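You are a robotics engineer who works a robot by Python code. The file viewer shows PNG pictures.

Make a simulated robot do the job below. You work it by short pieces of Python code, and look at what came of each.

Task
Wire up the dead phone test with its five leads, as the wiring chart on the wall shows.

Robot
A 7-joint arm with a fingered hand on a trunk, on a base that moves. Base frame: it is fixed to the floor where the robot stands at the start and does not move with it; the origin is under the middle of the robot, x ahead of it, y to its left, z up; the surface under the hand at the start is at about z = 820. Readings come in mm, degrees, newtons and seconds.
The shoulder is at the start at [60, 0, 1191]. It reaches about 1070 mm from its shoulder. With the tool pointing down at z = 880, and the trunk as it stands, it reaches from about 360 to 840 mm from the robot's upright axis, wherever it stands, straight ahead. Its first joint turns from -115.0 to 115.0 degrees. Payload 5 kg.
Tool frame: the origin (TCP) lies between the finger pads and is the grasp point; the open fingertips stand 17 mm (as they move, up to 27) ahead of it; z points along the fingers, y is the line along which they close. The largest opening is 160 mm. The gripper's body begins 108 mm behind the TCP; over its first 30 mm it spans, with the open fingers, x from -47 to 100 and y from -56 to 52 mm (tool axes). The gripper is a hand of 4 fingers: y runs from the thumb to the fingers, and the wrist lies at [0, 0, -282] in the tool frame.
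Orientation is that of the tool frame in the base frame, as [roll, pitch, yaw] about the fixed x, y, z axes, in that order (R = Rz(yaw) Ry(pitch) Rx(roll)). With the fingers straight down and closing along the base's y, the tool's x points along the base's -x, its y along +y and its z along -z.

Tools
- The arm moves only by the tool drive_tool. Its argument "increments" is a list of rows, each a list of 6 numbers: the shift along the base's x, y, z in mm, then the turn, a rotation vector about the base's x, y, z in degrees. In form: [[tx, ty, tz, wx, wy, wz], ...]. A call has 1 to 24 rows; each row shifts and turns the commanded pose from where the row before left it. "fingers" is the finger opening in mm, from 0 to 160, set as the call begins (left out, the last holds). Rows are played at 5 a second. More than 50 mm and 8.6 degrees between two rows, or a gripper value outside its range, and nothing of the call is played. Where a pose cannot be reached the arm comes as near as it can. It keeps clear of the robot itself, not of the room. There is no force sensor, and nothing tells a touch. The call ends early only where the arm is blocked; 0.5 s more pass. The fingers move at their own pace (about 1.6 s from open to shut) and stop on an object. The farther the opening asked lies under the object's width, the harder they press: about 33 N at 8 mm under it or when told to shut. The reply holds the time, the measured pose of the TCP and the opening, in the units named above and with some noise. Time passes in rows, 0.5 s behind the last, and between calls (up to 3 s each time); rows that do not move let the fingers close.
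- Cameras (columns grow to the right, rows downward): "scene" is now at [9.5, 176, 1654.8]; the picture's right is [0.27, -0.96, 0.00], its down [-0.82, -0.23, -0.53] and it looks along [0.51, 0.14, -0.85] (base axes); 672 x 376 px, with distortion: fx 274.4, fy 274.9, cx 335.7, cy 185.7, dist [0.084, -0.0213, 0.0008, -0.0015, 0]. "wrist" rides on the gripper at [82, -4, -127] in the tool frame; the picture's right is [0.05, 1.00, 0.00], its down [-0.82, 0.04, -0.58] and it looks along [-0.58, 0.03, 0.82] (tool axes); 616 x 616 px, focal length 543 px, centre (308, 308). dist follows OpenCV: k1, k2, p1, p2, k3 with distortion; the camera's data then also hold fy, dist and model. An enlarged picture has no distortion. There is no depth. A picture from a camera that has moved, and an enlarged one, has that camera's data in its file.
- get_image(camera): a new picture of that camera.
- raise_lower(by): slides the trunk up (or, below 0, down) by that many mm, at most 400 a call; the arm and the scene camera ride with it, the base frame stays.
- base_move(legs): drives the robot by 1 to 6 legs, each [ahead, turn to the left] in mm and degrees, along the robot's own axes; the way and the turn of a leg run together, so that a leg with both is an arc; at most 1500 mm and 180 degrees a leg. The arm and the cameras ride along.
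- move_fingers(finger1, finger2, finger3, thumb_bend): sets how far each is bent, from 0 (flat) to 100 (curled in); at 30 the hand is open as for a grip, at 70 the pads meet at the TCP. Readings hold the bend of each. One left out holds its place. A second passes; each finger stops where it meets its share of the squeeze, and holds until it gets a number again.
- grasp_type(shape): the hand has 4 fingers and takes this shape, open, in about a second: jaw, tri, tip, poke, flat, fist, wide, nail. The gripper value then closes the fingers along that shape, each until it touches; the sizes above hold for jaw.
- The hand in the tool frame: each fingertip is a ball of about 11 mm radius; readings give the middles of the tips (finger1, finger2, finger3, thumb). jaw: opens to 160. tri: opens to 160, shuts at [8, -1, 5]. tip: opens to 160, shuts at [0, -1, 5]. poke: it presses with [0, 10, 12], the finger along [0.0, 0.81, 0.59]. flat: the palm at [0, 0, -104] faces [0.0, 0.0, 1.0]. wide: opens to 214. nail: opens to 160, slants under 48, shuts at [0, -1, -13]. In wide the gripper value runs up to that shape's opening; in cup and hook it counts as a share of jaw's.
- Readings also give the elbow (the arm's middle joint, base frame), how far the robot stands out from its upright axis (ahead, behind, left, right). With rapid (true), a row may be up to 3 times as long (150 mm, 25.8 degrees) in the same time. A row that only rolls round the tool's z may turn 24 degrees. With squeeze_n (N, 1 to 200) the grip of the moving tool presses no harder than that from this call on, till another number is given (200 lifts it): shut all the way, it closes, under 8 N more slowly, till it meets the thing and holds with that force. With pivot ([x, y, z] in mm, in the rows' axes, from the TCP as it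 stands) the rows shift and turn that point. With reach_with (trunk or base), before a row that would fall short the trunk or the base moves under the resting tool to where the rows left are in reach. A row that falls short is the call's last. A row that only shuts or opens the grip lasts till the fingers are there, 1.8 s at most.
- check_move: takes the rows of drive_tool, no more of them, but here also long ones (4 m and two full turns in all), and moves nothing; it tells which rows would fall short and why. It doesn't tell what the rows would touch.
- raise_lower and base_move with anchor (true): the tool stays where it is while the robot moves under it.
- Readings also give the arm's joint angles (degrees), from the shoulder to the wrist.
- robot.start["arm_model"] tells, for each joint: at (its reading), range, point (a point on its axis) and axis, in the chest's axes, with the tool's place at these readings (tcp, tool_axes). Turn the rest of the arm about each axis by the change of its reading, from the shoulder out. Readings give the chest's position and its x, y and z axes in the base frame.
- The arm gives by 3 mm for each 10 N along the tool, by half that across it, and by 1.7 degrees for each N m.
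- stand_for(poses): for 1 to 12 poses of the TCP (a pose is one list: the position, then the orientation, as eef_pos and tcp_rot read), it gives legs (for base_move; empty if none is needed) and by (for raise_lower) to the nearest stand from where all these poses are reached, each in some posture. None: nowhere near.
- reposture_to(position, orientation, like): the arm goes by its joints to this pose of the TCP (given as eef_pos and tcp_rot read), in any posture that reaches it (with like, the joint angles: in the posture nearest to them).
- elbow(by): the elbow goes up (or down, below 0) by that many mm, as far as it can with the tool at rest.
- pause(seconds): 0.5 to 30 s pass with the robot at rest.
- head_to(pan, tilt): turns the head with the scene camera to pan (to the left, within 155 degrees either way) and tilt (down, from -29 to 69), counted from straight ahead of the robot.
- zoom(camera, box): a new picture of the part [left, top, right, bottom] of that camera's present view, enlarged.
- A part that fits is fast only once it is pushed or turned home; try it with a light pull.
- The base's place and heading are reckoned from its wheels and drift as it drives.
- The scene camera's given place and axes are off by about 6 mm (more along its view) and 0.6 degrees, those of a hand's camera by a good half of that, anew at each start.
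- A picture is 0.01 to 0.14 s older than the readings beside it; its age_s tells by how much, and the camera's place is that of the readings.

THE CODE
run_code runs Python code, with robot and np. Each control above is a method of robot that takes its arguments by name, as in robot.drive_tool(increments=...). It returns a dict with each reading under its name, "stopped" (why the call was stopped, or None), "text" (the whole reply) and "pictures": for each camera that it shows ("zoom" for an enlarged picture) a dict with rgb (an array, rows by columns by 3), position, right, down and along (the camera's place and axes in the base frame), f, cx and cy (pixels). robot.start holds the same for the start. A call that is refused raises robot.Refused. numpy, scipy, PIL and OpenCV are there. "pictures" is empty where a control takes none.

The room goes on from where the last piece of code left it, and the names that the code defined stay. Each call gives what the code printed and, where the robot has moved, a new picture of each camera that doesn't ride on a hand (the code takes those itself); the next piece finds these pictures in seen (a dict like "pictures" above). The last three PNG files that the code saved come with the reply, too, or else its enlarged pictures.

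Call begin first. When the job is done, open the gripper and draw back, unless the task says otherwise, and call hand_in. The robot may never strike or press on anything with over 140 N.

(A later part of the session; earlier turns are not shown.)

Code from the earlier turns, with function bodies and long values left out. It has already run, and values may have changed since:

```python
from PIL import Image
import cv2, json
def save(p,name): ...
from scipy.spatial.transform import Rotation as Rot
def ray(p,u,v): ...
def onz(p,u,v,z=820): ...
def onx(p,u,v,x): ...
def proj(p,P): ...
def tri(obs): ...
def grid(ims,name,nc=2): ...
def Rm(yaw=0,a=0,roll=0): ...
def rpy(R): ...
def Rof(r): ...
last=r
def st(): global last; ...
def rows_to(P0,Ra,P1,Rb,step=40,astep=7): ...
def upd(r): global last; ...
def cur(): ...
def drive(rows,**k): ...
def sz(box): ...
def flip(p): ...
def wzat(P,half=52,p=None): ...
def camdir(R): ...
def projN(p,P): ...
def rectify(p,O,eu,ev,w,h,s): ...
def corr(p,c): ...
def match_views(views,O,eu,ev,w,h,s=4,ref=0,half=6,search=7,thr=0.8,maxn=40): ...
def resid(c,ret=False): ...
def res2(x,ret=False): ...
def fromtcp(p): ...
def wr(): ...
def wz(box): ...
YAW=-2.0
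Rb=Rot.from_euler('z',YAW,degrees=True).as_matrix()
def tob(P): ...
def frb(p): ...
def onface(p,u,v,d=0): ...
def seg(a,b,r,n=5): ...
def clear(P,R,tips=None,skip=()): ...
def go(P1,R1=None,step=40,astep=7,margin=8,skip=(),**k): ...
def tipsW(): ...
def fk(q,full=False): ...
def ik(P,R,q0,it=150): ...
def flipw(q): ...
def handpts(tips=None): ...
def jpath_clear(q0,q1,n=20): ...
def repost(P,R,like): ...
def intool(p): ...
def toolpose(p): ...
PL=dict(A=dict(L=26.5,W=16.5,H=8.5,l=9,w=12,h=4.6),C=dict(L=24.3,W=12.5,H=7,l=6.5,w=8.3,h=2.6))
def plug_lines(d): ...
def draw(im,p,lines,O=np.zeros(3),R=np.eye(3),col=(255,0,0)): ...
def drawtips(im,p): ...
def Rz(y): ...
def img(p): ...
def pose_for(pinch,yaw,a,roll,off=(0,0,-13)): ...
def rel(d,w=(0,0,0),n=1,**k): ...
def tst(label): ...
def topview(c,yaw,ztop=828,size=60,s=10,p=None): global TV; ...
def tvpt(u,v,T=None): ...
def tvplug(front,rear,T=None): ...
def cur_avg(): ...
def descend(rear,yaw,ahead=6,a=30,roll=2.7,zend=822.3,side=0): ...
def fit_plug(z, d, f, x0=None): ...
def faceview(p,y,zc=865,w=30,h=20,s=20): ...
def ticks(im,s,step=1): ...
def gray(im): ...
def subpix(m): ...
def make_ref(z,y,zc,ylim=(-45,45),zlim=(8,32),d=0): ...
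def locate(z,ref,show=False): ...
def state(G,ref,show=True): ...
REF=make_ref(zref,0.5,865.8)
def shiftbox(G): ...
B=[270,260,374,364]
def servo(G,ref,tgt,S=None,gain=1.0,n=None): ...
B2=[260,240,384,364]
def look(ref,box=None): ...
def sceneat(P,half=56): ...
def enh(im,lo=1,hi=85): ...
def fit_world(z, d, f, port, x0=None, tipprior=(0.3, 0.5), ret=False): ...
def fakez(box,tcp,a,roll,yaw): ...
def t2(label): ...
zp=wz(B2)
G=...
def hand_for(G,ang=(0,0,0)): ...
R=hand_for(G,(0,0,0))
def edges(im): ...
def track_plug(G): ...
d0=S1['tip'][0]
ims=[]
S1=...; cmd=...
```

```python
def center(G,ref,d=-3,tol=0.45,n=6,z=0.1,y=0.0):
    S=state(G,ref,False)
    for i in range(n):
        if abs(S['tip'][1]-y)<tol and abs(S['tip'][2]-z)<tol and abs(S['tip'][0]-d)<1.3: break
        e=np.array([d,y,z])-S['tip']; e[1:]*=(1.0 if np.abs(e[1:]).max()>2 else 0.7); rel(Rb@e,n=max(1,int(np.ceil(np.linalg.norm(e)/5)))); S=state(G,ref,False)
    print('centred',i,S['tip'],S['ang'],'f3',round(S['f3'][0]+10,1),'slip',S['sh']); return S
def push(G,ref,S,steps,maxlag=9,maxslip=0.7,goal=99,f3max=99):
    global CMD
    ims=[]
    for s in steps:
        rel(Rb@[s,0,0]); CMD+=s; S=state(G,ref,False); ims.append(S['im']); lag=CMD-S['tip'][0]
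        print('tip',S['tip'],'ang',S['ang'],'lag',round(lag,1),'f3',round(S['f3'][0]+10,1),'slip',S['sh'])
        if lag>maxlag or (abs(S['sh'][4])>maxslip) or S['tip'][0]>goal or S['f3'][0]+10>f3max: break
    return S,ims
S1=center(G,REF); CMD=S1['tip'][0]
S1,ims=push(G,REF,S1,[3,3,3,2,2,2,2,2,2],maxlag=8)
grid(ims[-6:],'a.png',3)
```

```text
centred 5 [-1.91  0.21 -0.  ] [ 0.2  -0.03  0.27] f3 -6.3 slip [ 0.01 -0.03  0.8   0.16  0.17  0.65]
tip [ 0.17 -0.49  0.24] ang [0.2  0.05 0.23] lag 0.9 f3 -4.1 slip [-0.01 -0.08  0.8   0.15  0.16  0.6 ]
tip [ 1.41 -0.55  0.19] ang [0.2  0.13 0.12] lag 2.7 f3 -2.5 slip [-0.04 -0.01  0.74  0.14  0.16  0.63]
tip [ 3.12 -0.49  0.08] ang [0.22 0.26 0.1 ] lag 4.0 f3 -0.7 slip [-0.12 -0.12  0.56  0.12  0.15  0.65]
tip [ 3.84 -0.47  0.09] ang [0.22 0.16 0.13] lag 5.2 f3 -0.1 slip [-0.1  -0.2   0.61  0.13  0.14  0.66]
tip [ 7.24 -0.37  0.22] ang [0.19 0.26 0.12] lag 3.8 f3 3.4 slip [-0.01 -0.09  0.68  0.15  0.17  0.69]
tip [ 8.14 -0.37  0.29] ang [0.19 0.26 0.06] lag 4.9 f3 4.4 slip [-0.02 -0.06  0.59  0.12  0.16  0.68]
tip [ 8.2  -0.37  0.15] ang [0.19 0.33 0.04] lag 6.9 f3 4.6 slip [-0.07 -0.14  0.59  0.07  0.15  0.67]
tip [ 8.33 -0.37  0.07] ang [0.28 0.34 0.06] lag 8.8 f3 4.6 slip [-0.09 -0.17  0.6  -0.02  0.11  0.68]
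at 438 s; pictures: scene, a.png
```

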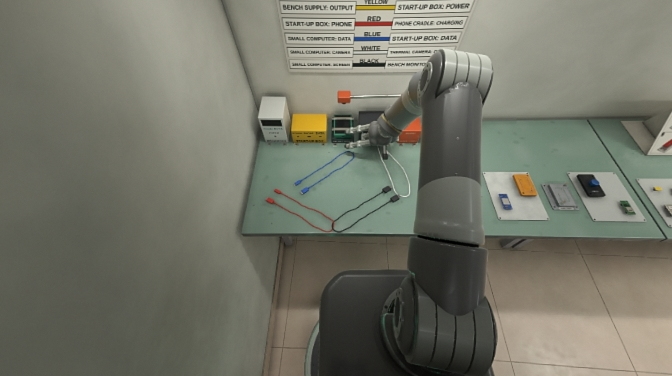

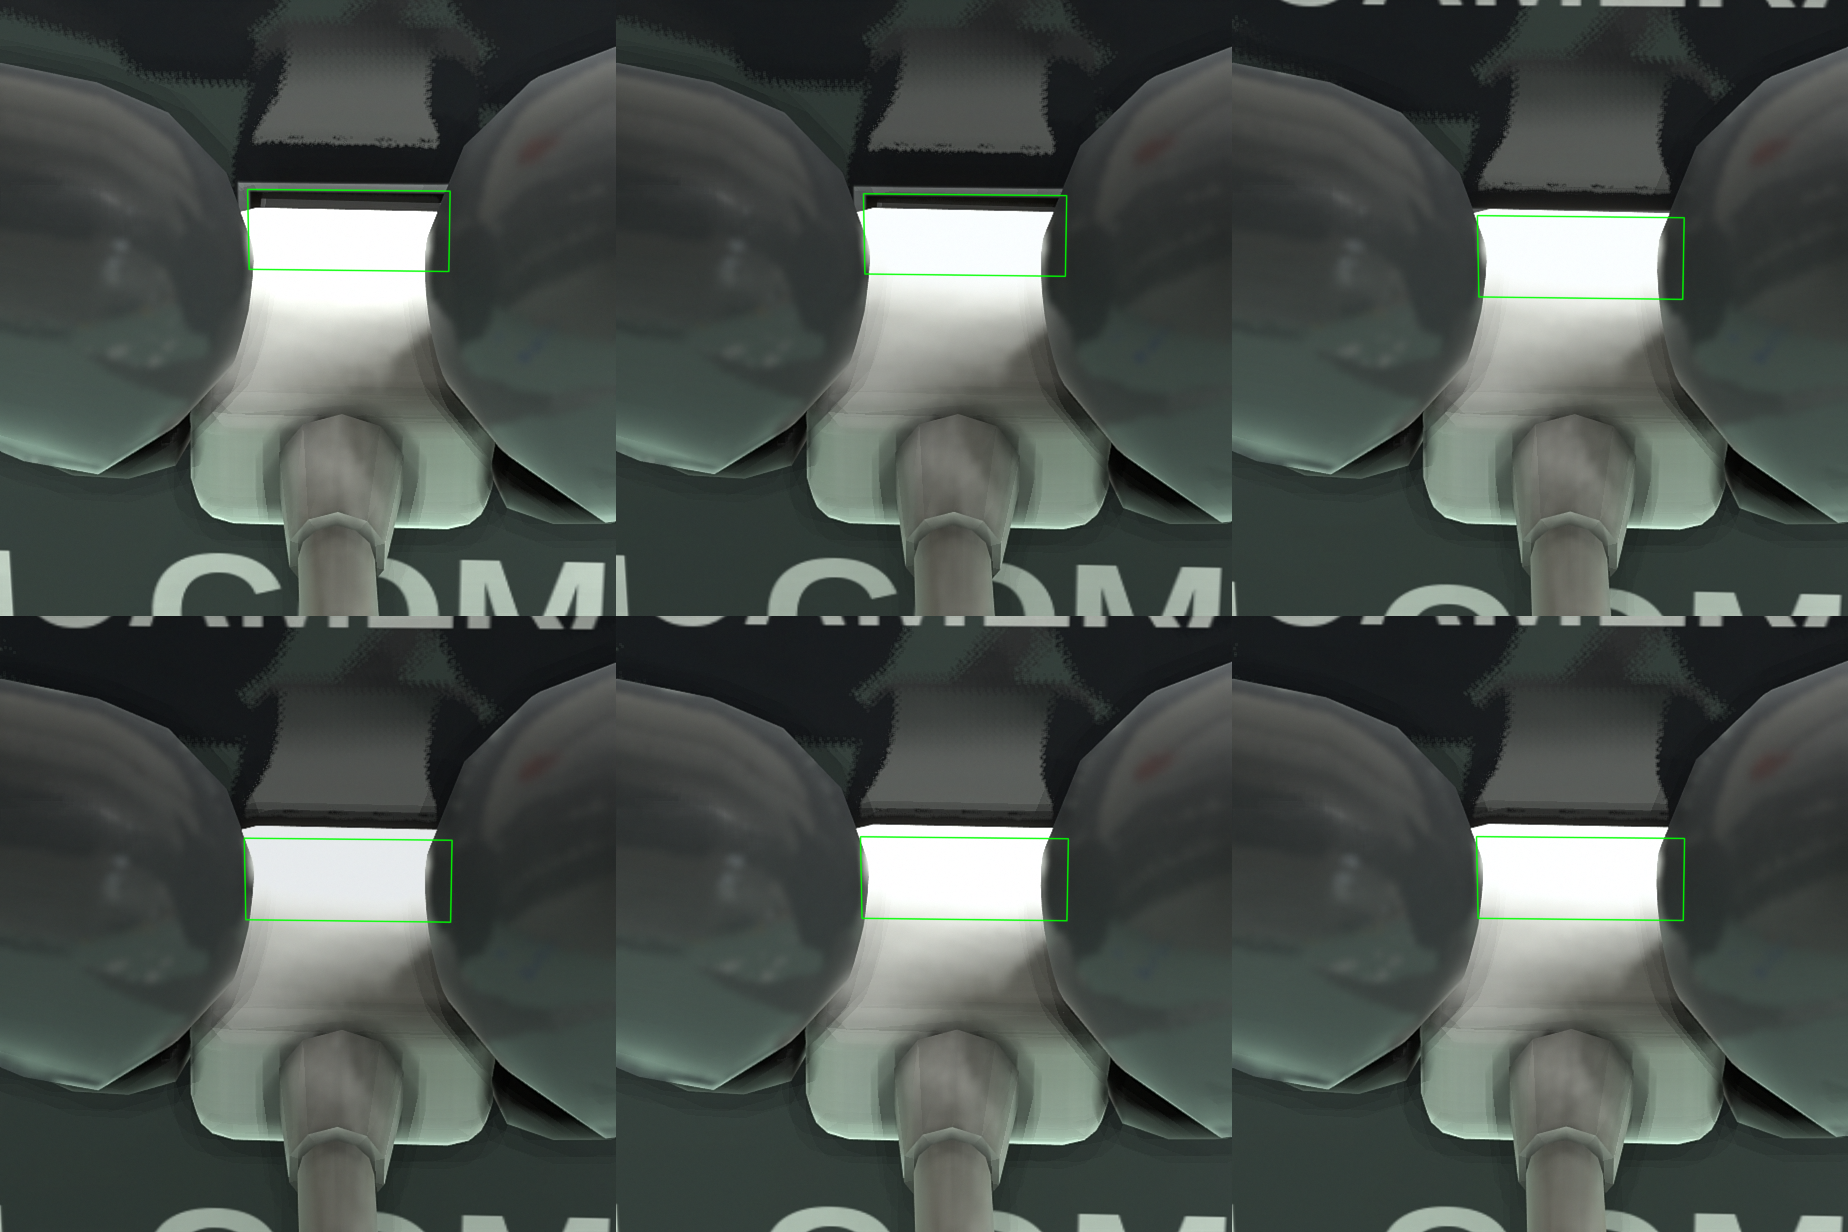

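```python
def release(G,ref,S,open_to,pull=2.5):
    global CMD
    lag=CMD-S['tip'][0]; rel(Rb@[-lag-pull,0,0],n=3); S2=state(G,ref,False); print('pulled: tip',S2['tip'],'slip',S2['sh'])
    rel(Rb@[pull+2,0,0],n=2); rel(Rb@[-2,0,0]); S3=state(G,ref,False); print('rest: tip',S3['tip'])
    drive([[0]*6]*2,fingers=open_to); print(last['shape'],last['width'],last['fingertips']); z1=wz([200,180,440,420])
    rel(Rb@[-6,0,10],n=3); rel(Rb@[-25,0,25],n=4); p=wr()
    return z1,p
z1,p=release(G,REF,S1,25)
go(frb([-60,-25,925]),Rm(YAW,0,0)); p2=wr(); z2=wzat(frb([-12,0,866]),52,p2)
grid([z1['rgb'],p['rgb'],p2['rgb'],z2['rgb']],'a.png')
```

```text
pulled: tip [ 8.   -0.33  0.57] slip [-0.03  0.03  0.59  0.13  0.19  0.69]
rest: tip [ 7.93 -0.33  0.41]
nail 24.1 [[30.2, 125.3, -14.8], [-0.2, 23.8, -10.8], [-29.7, 125.0, -15.0], [0.2, -25.3, -13.9]]
at 445 s; pictures: scene, a.png
```

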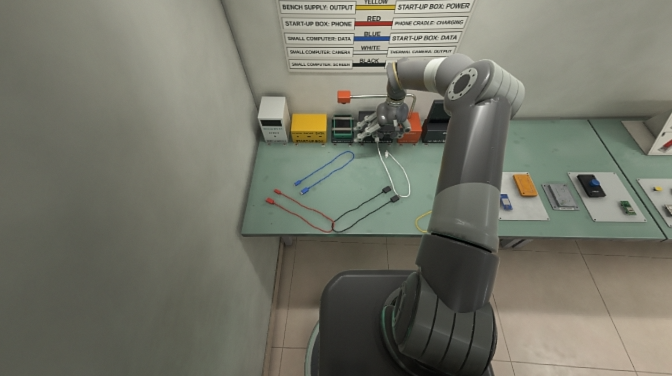

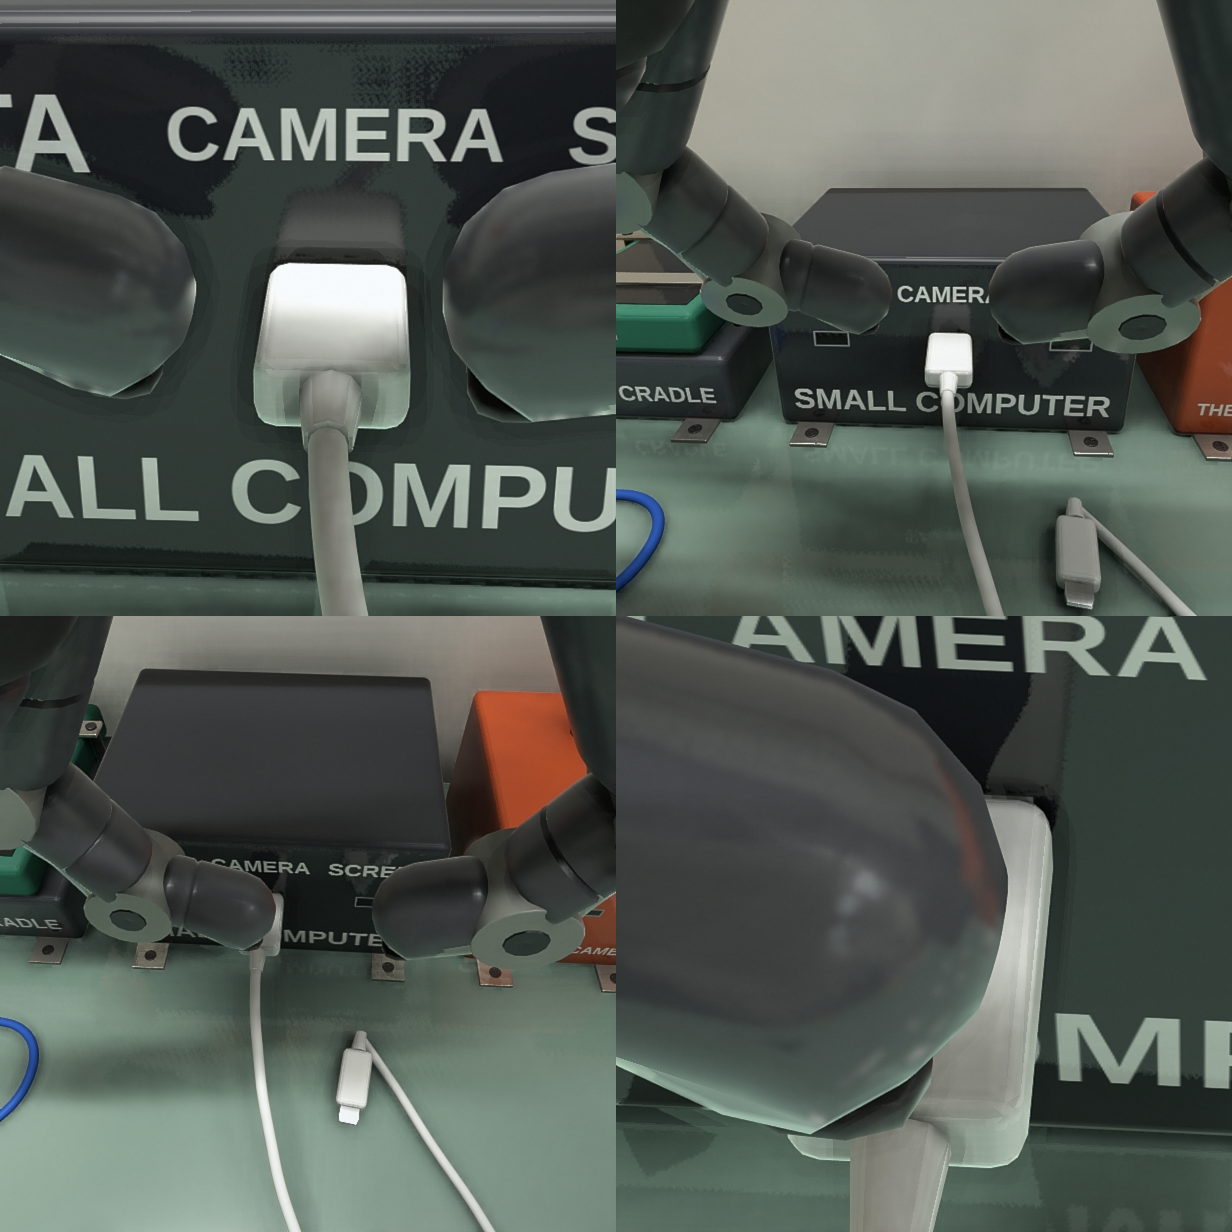

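```python
def scene_map(name='a.png',x=(290,760),y=(-220,790),s=1.6):
    zs=[]
    p=robot.get_image(camera='scene')['pictures']['scene']
    c=np.array([(x[0]+x[1])/2,(y[0]+y[1])/2,823.])
    w,h=y[1]-y[0],x[1]-x[0]; out=None
    for yy in np.linspace(y[0],y[1],3+1)[:-1]+w/6:
        z=sceneat([c[0],yy,823],105); im=rectify(z,c,[0,-1,0],[-1,0,0],w,h,s)
        if out is None: out=im
        else:
            k=int((y[1]-(yy-w/6))*s); out[:,:k]=np.where(im[:,:k].sum(2,keepdims=True)>0,im[:,:k],out[:,:k])
    for X in range(int(np.ceil(x[0]/100))*100,x[1],100):
        v=int((x[1]-X)*s); cv2.line(out,(0,v),(14,v),(255,255,0),1); cv2.putText(out,str(X),(16,v+4),0,0.45,(255,255,0),1)
        for Y in range(int(np.ceil(y[0]/100))*100,y[1],100): cv2.drawMarker(out,(int((y[1]-Y)*s),v),(255,255,0),0,6)
    for Y in range(int(np.ceil(y[0]/100))*100,y[1],100):
        u=int((y[1]-Y)*s); cv2.putText(out,str(Y),(u-14,out.shape[0]-4),0,0.45,(255,255,0),1)
    global MAP; MAP=(x,y,s); Image.fromarray(out).save(name)
def mappt(u,v):
    x,y,s=MAP; return np.array([x[1]-v/s,y[1]-u/s,823])
go([560,150,1000]); go([430,-130,1080],Rm(-30,0)); print(last['joint angles'],last['elbow'])
scene_map()
```

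```text
[60.7, 44.8, 30.4, 84.9, -43.3, 67.5, -103.8] [119.6, 31.8, 1544.9]
at 448 s; pictures: scene, a.png
```

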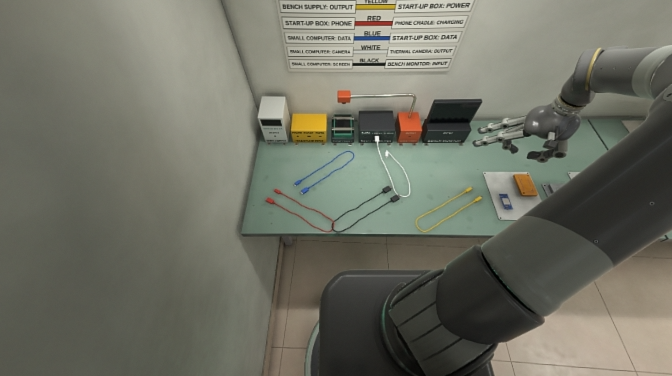

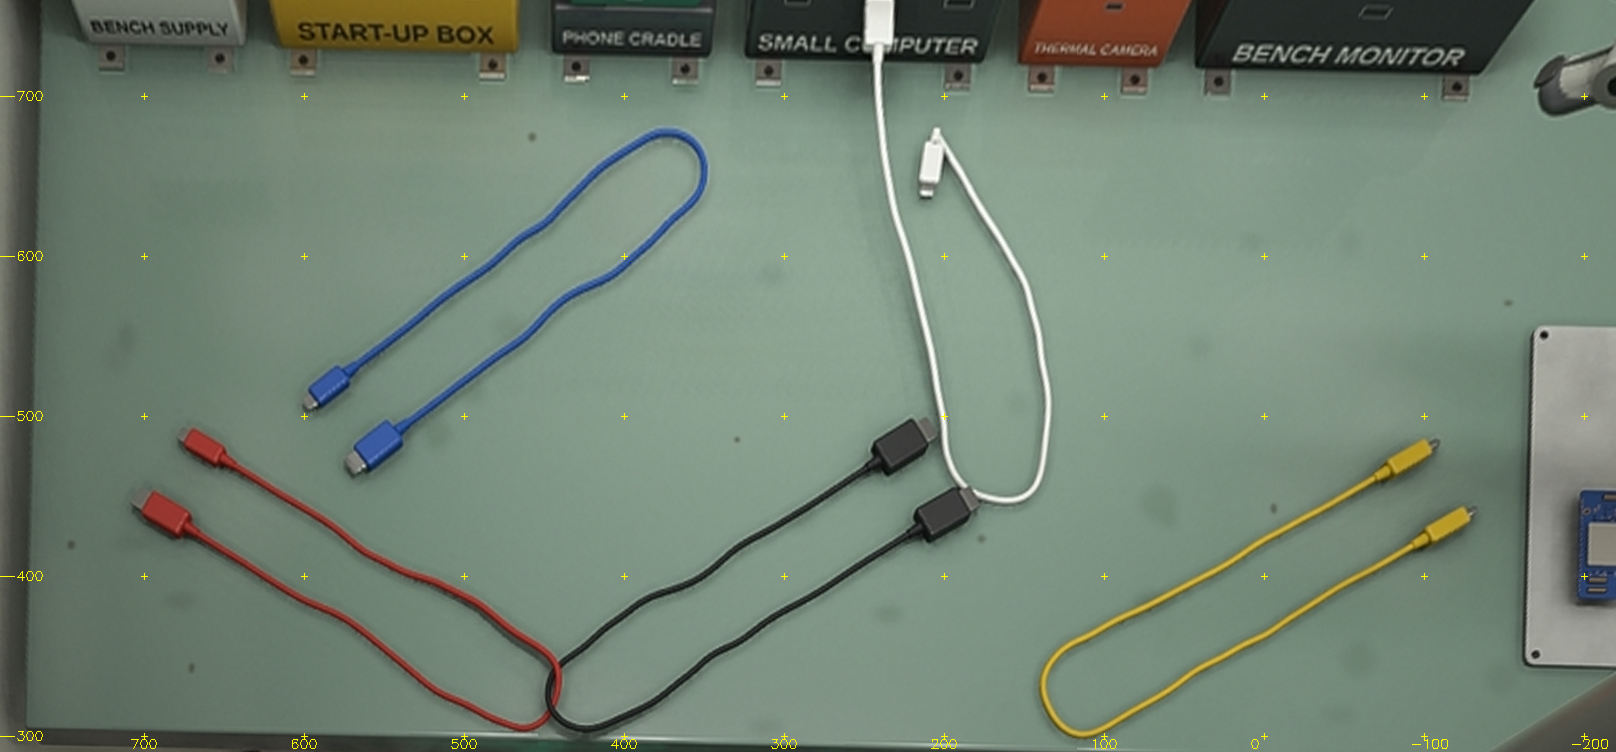

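```python
go([540,120,980],Rm(10,0)); go([610,165,880],Rm(30,0)); print(last['joint angles'])
drive([[0]*6]*3,fingers=20)
im=topview([600,162],30,822,size=100,s=6); grid([im,wr()['rgb']],'a.png')
```

```text
[29.7, 70.4, 34.7, 73.2, -59.8, 58.6, -121.7]
at 453 s; pictures: scene, a.png
```

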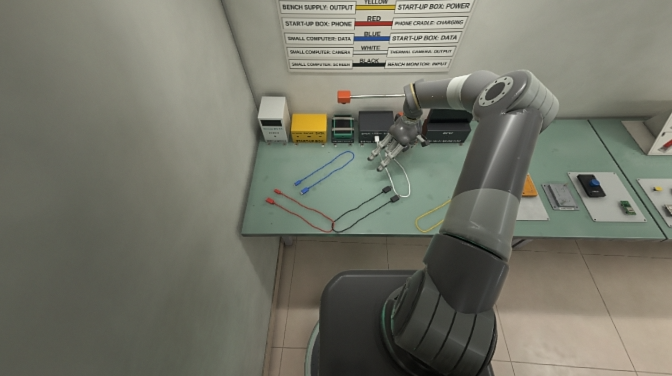

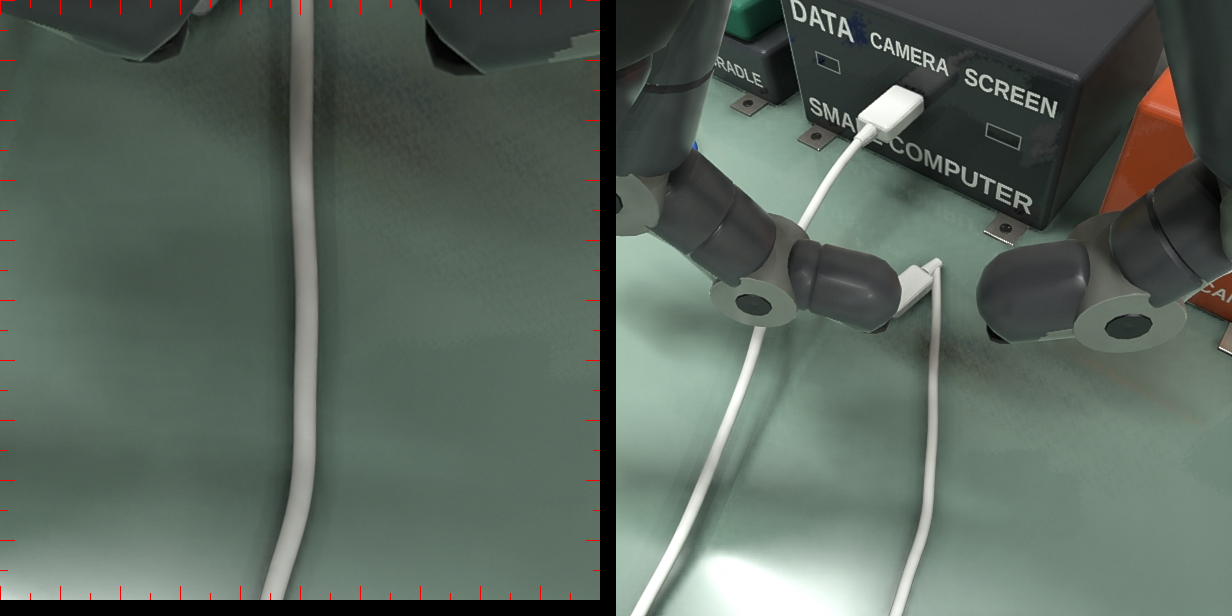

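```python
Q=tvpt(305,270)
descend(Q,30,ahead=0,a=0,roll=0,zend=820.3)
drive([[0]*6],fingers=0,squeeze_n=20); upd(robot.pause(seconds=1)); ims=[wz([200,200,440,440])['rgb']]
rel([0,0,22],n=4); print(tipsW()[:,2]); ims.append(wr()['rgb'])
grid(ims,'a.png')
```

```text
cam [603.16 164.72 836.15] tcp [604.4 163.8 834.7]
down [606.4 163.2 819.5] rot err [-0.2 -0.   0.2] [833.67 830.93 833.17 834.38] [28.3, 76.2, 32.3, 70.5, -60.6, 53.5, -119.1]
[838.03 851.56 841.21 852.86]
at 460 s; pictures: scene, a.png
```

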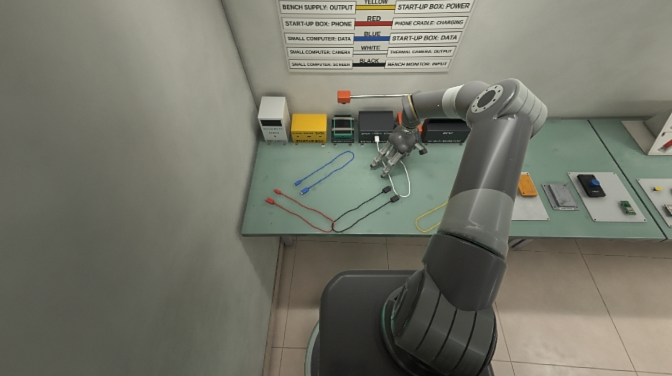

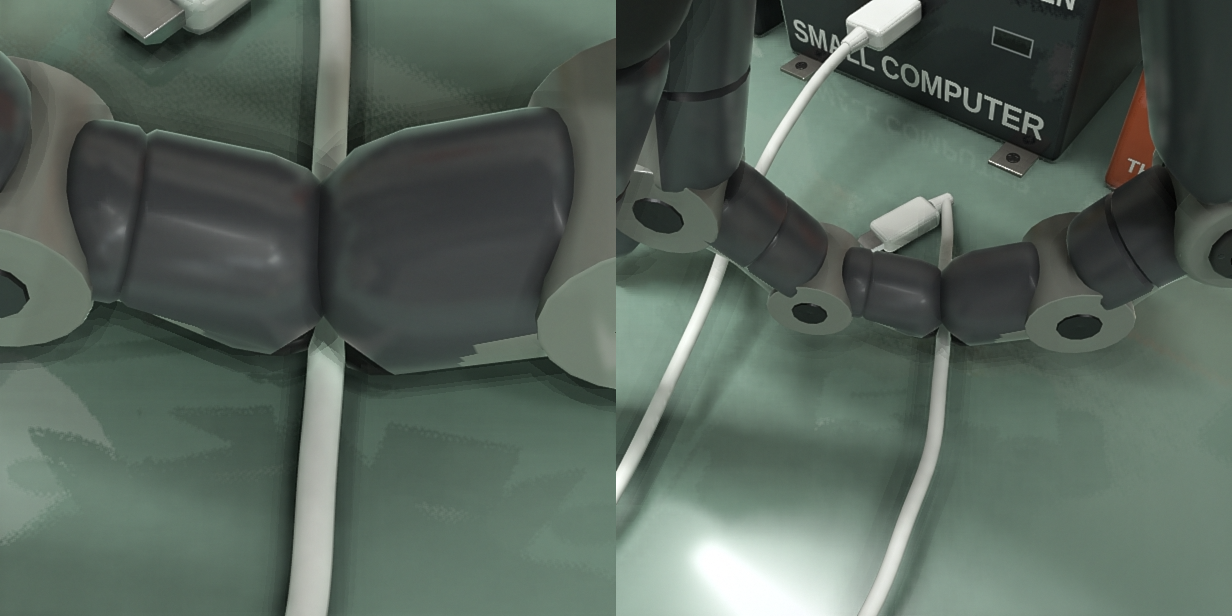

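```python
go([565,95,846],Rm(45,0),step=15,skip=('table',)); ims=[wr()['rgb']]
go([520,55,846],Rm(30,0),step=15,skip=('table',)); go([480,45,844],Rm(15,0),step=15,skip=('table',)); ims.append(wr()['rgb'])
grid(ims,'a.png')
```

```text
at 465 s; pictures: scene, a.png
```

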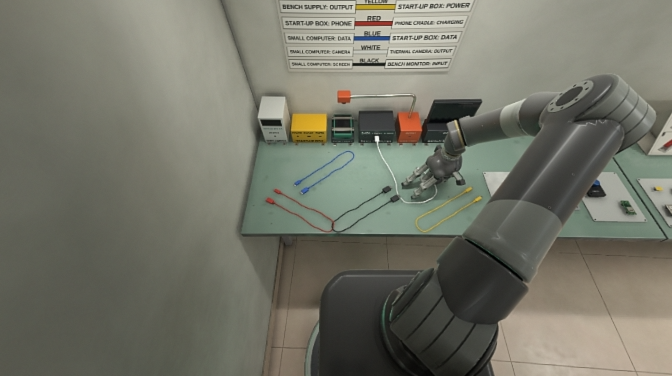

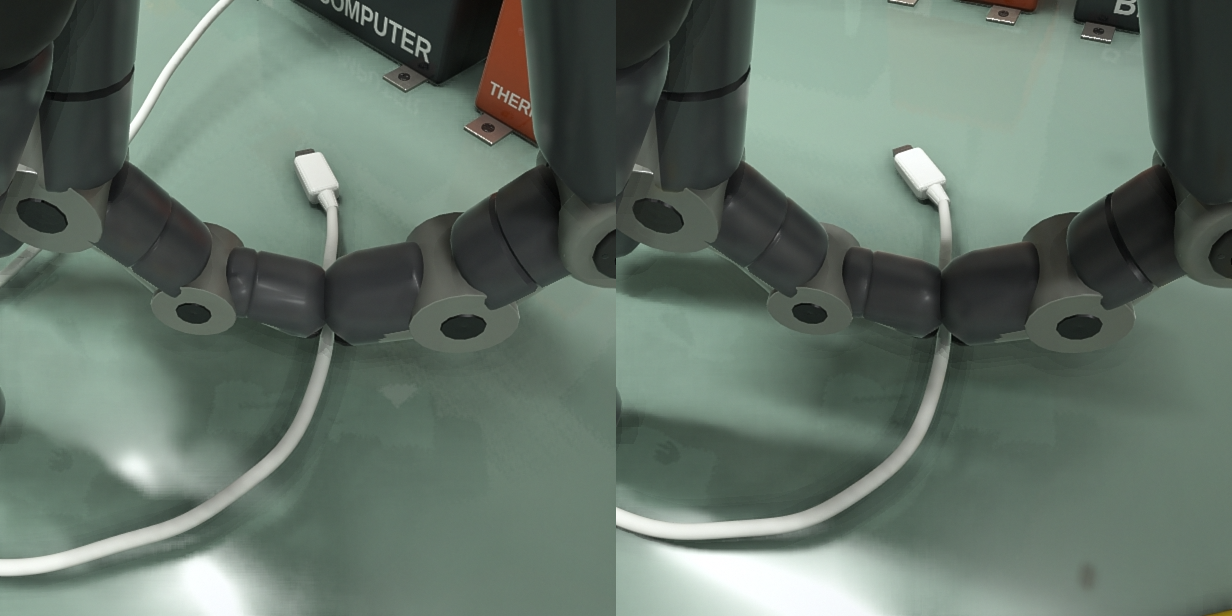

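```python
go([462,52,840],Rm(5,0),step=10,skip=('table',)); rel([0,0,-4]); drive([[0]*6]*2,fingers=26); rel([0,0,45],n=3)
go([570,80,885],Rm(30,0)); p=wr(); im=topview([535,70],30,827,size=100,s=6); grid([im,p['rgb']],'a.png')
```

```text
at 470 s; pictures: scene, a.png
```

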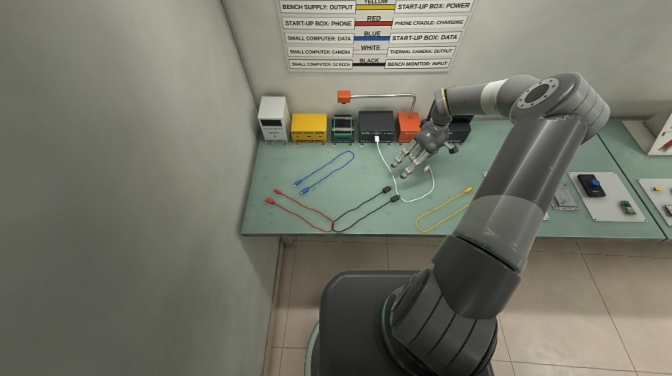

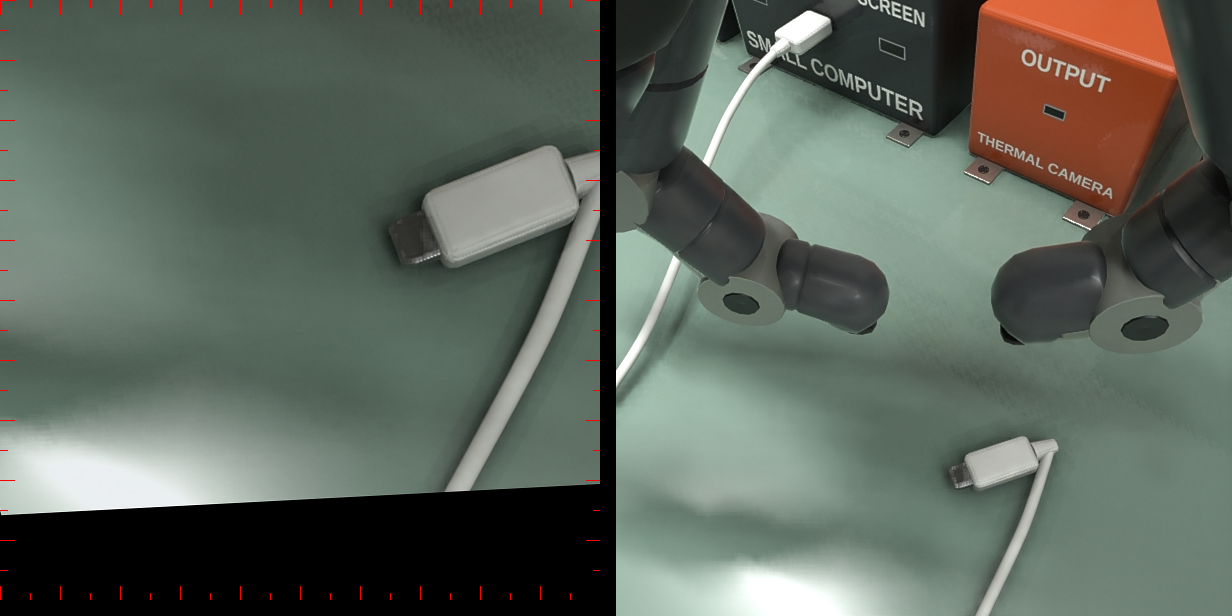

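```python
Q=tvpt(497,405); Q2=tvpt(545,320); yw=np.degrees(np.arctan2(*(Q2-Q)[[1,0]])); print(Q,yw)
drive([[0]*6]*2,fingers=16)
descend(Q,yw,ahead=0,a=0,roll=0,zend=820.3)
drive([[0]*6],fingers=0,squeeze_n=20); upd(robot.pause(seconds=1)); upd(robot.move_fingers(finger1=0,finger3=0))
rel([0,0,12],n=3); ims=[wr()['rgb']]
go([570,-20,834],Rm(-25,0),step=15,skip=('table',)); go([585,-85,834],Rm(-50,0),step=15,skip=('table',)); ims.append(wr()['rgb'])
go([555,-30,826],Rm(-55,0),step=10,skip=('table',)); ims.append(wr()['rgb']); print(last['joint angles'])
grid(ims,'a.png',3)
```

```text
[536.26  32.82 827.  ] 0.5463272730790717
cam [534.76  31.98 833.99] tcp [534.6  32.5 833.7]
down [537.7  32.  820.9] rot err [-0.3   0.2   0.05] [834.95 833.41 835.25 835.9 ] [40.3, 72.0, 27.8, 78.0, -55.6, 47.5, -100.0]
Traceback (most recent call last):
  File "code77", line 7, in <module>
    go([570,-20,834],Rm(-25,0),step=15,skip=('table',)); go([585,-85,834],Rm(-50,0),step=15,skip=('table',)); ims.append(wr()['rgb'])
                                                         ~~^^^^^^^^^^^^^^^^^^^^^^^^^^^^^^^^^^^^^^^^^^^^^^^^^
  File "code23", line 34, in go
    if c[0]<min(margin,c0-0.5): raise Exception(f'too close {c} at {t}')
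                                ^^^^^^^^^^^^^^^^^^^^^^^^^^^^^^^^^^^^^^^^
Exception: too close (np.float64(5.6), 'mon', [-30.0, 126.0, -16.0]) at 0.7000000000000001
at 482 s; pictures: scene
```

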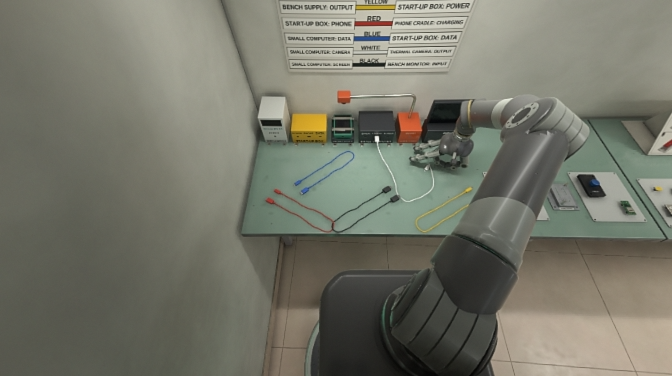

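```python
ims.append(wr()['rgb']); print(last['fingertips'])
drive([[0]*6]*2,fingers=20); go([570,20,885],Rm(0,0),skip=('table',)); ims.append(wr()['rgb']); grid(ims,'a.png',3)
```

```text
[[29.7, 126.9, -16.8], [-0.5, 6.3, -12.1], [-30.0, 125.6, -16.1], [0.8, -11.8, -14.3]]
at 484 s; pictures: scene, a.png
```

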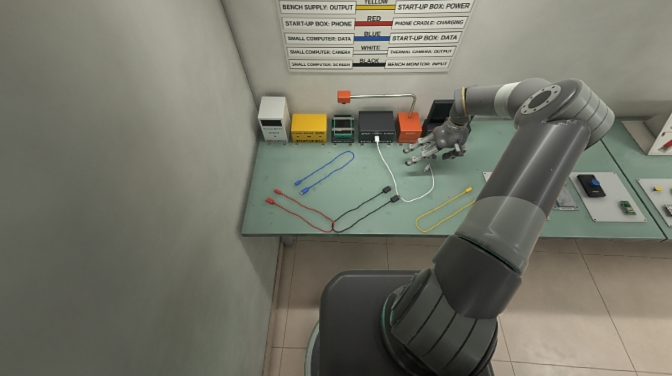

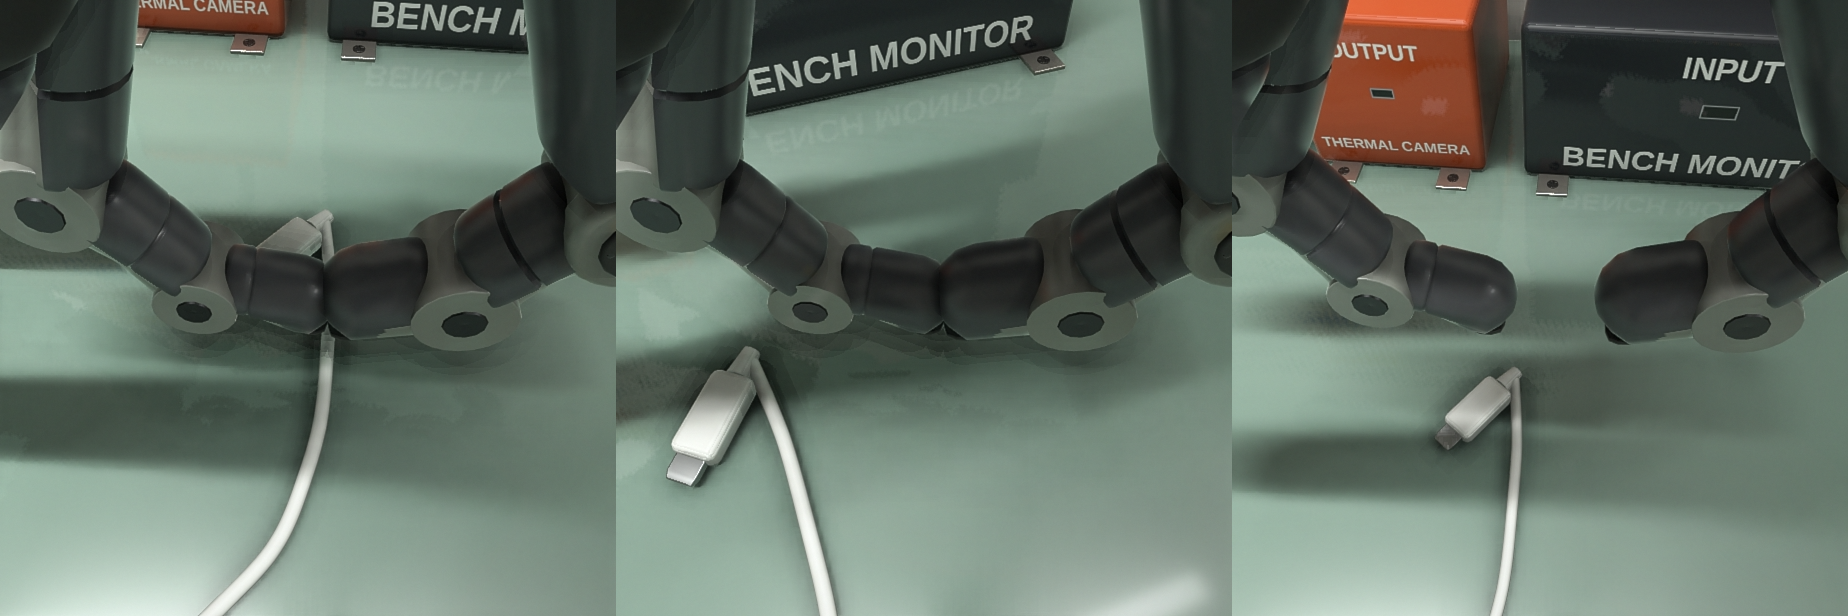

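```python
p=wr(); Q=onz(p,1510-1232,530,822); Q2=onz(p,1515-1232,460,822); yw=np.degrees(np.arctan2(*(Q2-Q)[[1,0]])); print(Q,yw,onz(p,1517-1232,372,823))
descend(Q,yw,ahead=0,a=0,roll=0,zend=819)
drive([[0]*6],fingers=0,squeeze_n=20); upd(robot.pause(seconds=1)); ims=[wz([200,200,440,440])['rgb']]
rel([0,0,24],n=4); ims.append(wr()['rgb']); print(last['fingertips'])
grid(ims,'a.png',2)
```

```text
[527.78  30.71 822.  ] 0.4951974680472897 [587.31  32.87 823.  ]
cam [527.05  30.   833.74] tcp [529.1  30.7 833.4]
down [528.7  32.2 818.7] rot err [0.2 0.1 0. ] [834.79 830.17 833.98 832.32] [41.1, 71.6, 27.6, 79.3, -55.1, 46.4, -99.8]
[[30.5, 95.4, 4.9], [0.7, 6.7, -10.2], [-29.8, 96.2, 3.8], [0.4, -11.6, -12.1]]
at 492 s; pictures: scene, a.png
```

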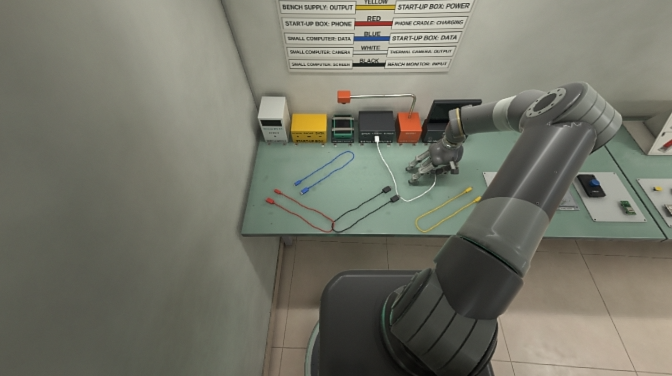

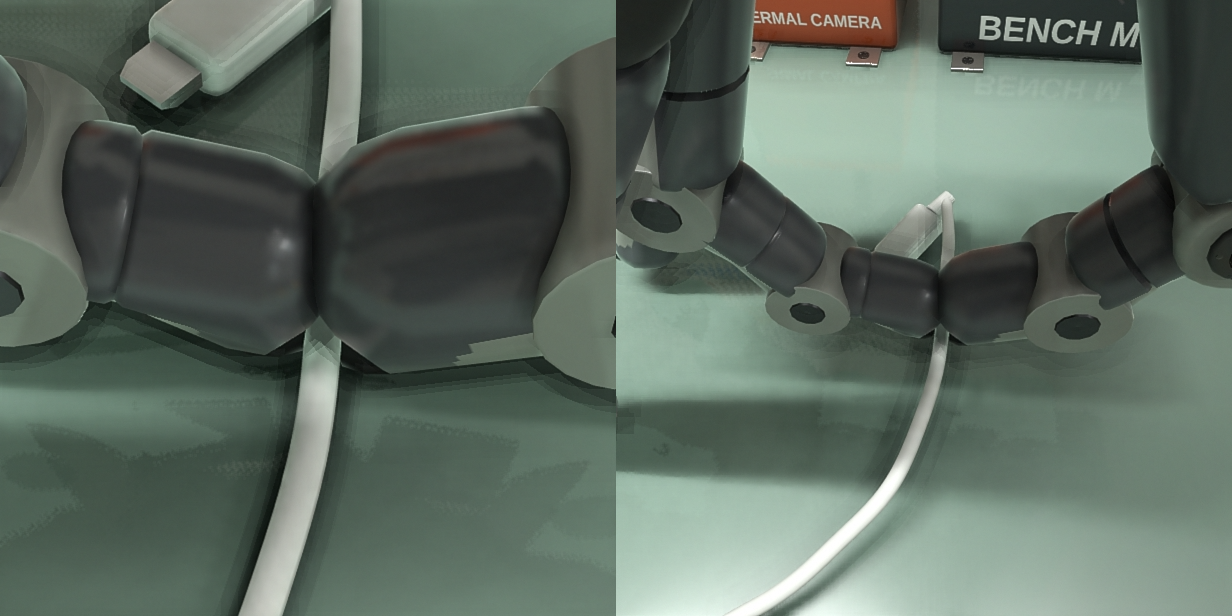

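```python
go([545,-30,843],Rm(-30,0),step=15,skip=('table',)); go([555,-95,843],Rm(-55,0),step=15,skip=('table',)); ims=[wr()['rgb']]
go([522,-35,838],Rm(-58,0),step=10,skip=('table',)); ims.append(wr()['rgb']); print(last['joint angles'])
grid(ims,'a.png',2)
```

```text
[41.0, 69.6, 20.4, 74.8, -43.1, 47.5, -55.4]
at 498 s; pictures: scene, a.png
```

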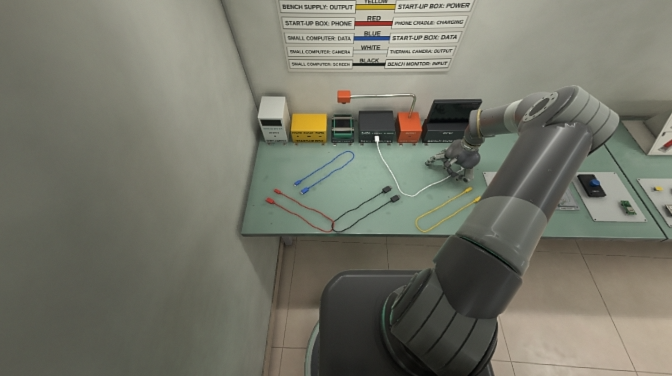

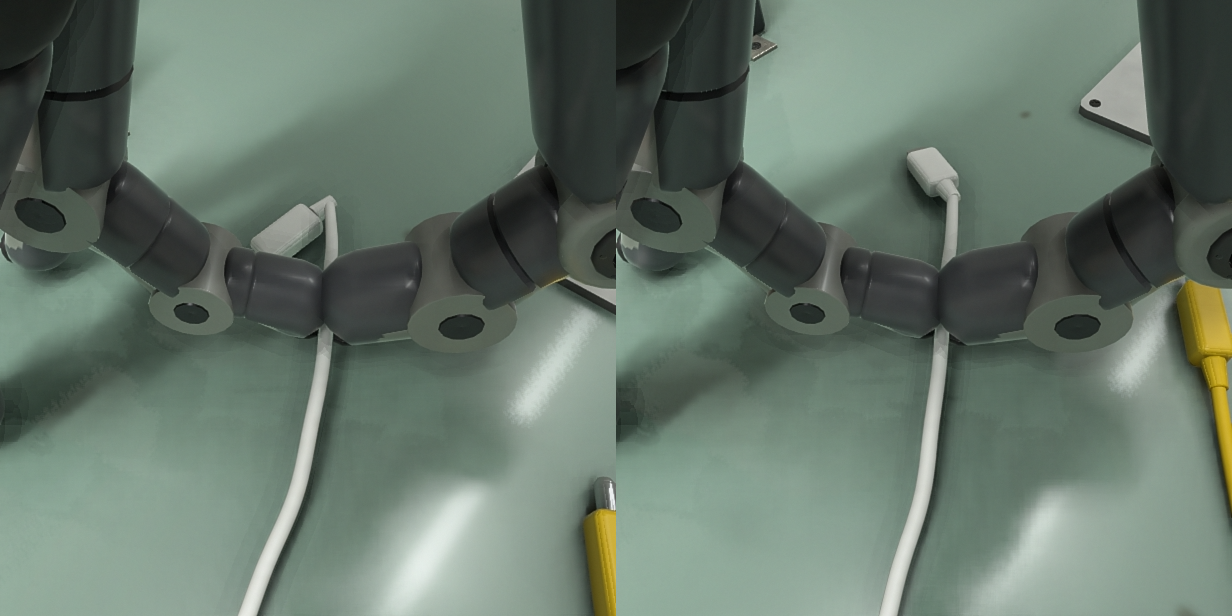

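```python
rel(Rz(-58)@[-6,0,-13],n=4); drive([[0]*6]*2,fingers=24); rel([0,0,45],n=3)
go([560,-95,885],Rm(-40,0)); p=wr(); im=topview([562,-92],-40,827,size=100,s=6); grid([im,p['rgb']],'a.png')
```

```text
at 502 s; pictures: scene, a.png
```

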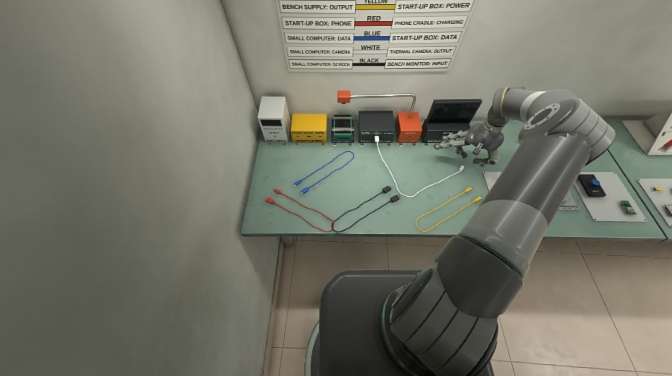

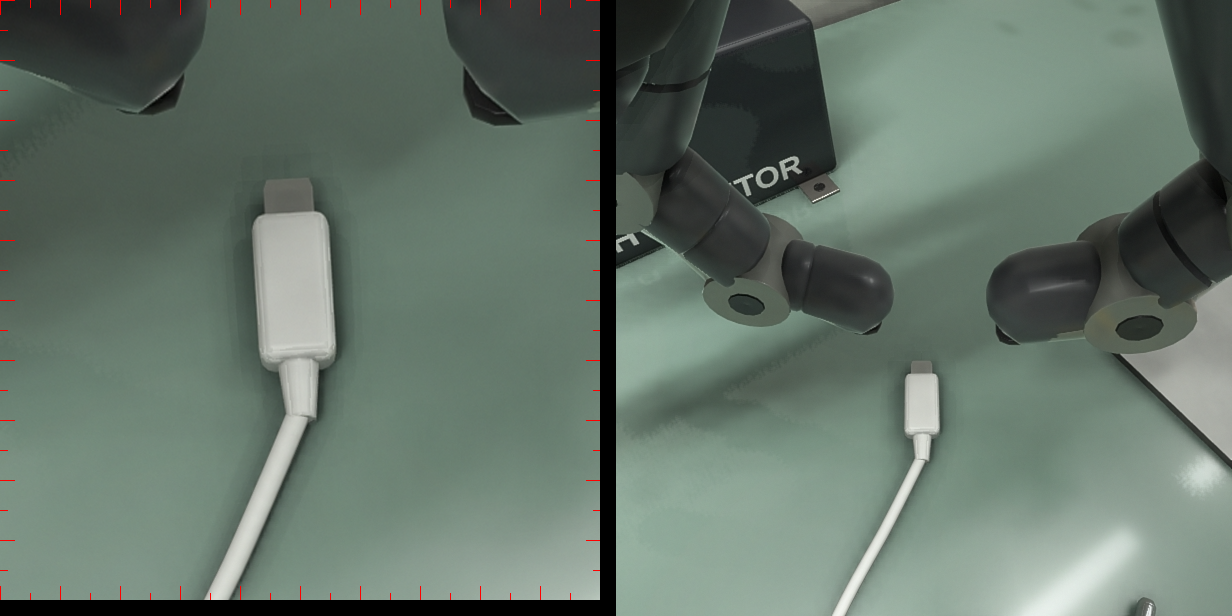

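```python
PL['C']=dict(L=24.7,W=12.6,H=7.1,l=6.5,w=8.3,h=2.6,t=1.9,r=1.6)
def grip_lift(box=None):
    box=box or B2
    ims=[wz([230,240,410,420])['rgb']]
    drive([[0]*6],fingers=0,squeeze_n=6); upd(robot.pause(seconds=1)); print(last['width'],last['fingertips']); ims.append(wz(box)['rgb'])
    drive([[0]*6]*3,squeeze_n=200); upd(robot.pause(seconds=1.5))
    upd(robot.move_fingers(finger1=0,finger3=0)); upd(robot.pause(seconds=0.5)); print(last['fingertips']); ims.append(wz(box)['rgb'])
    rel([0,0,12],n=3); rel([0,0,24],n=3); print(last['fingertips']); z=wz(box); ims.append(z['rgb'])
    grid(ims,'a.png',2); return z
rear,yaw=tvplug((290,213),(297,360))
drive([[0]*6]*2,fingers=22,squeeze_n=200)
descend(rear,yaw,ahead=6.5,a=30,roll=2.5,zend=821.3)
zp=grip_lift()
```

```text
rear [554.66 -85.19 827.  ] yaw -37.3 len 24.5
cam [559.48 -88.33 833.65] tcp [559.4 -87.8 834. ]
down [560.4 -89.4 823.1] rot err [0.53 0.05 0.12] [828.68 833.92 855.29 834.55] [22.5, 67.2, -10.9, 89.9, -41.3, -11.2, -28.9]
4.8 [[29.6, 124.3, -13.5], [0.7, 11.3, -11.4], [-29.9, 105.9, 0.8], [-0.3, -18.0, -14.5]]
[[30.2, 126.1, -15.9], [0.3, 10.5, -10.5], [-31.0, 126.3, -15.4], [-0.3, -16.9, -13.9]]
[[30.2, 125.0, -15.0], [0.3, 10.5, -10.5], [-31.0, 126.3, -15.4], [0.7, -16.6, -13.0]]
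at 516 s; pictures: scene, a.png
```

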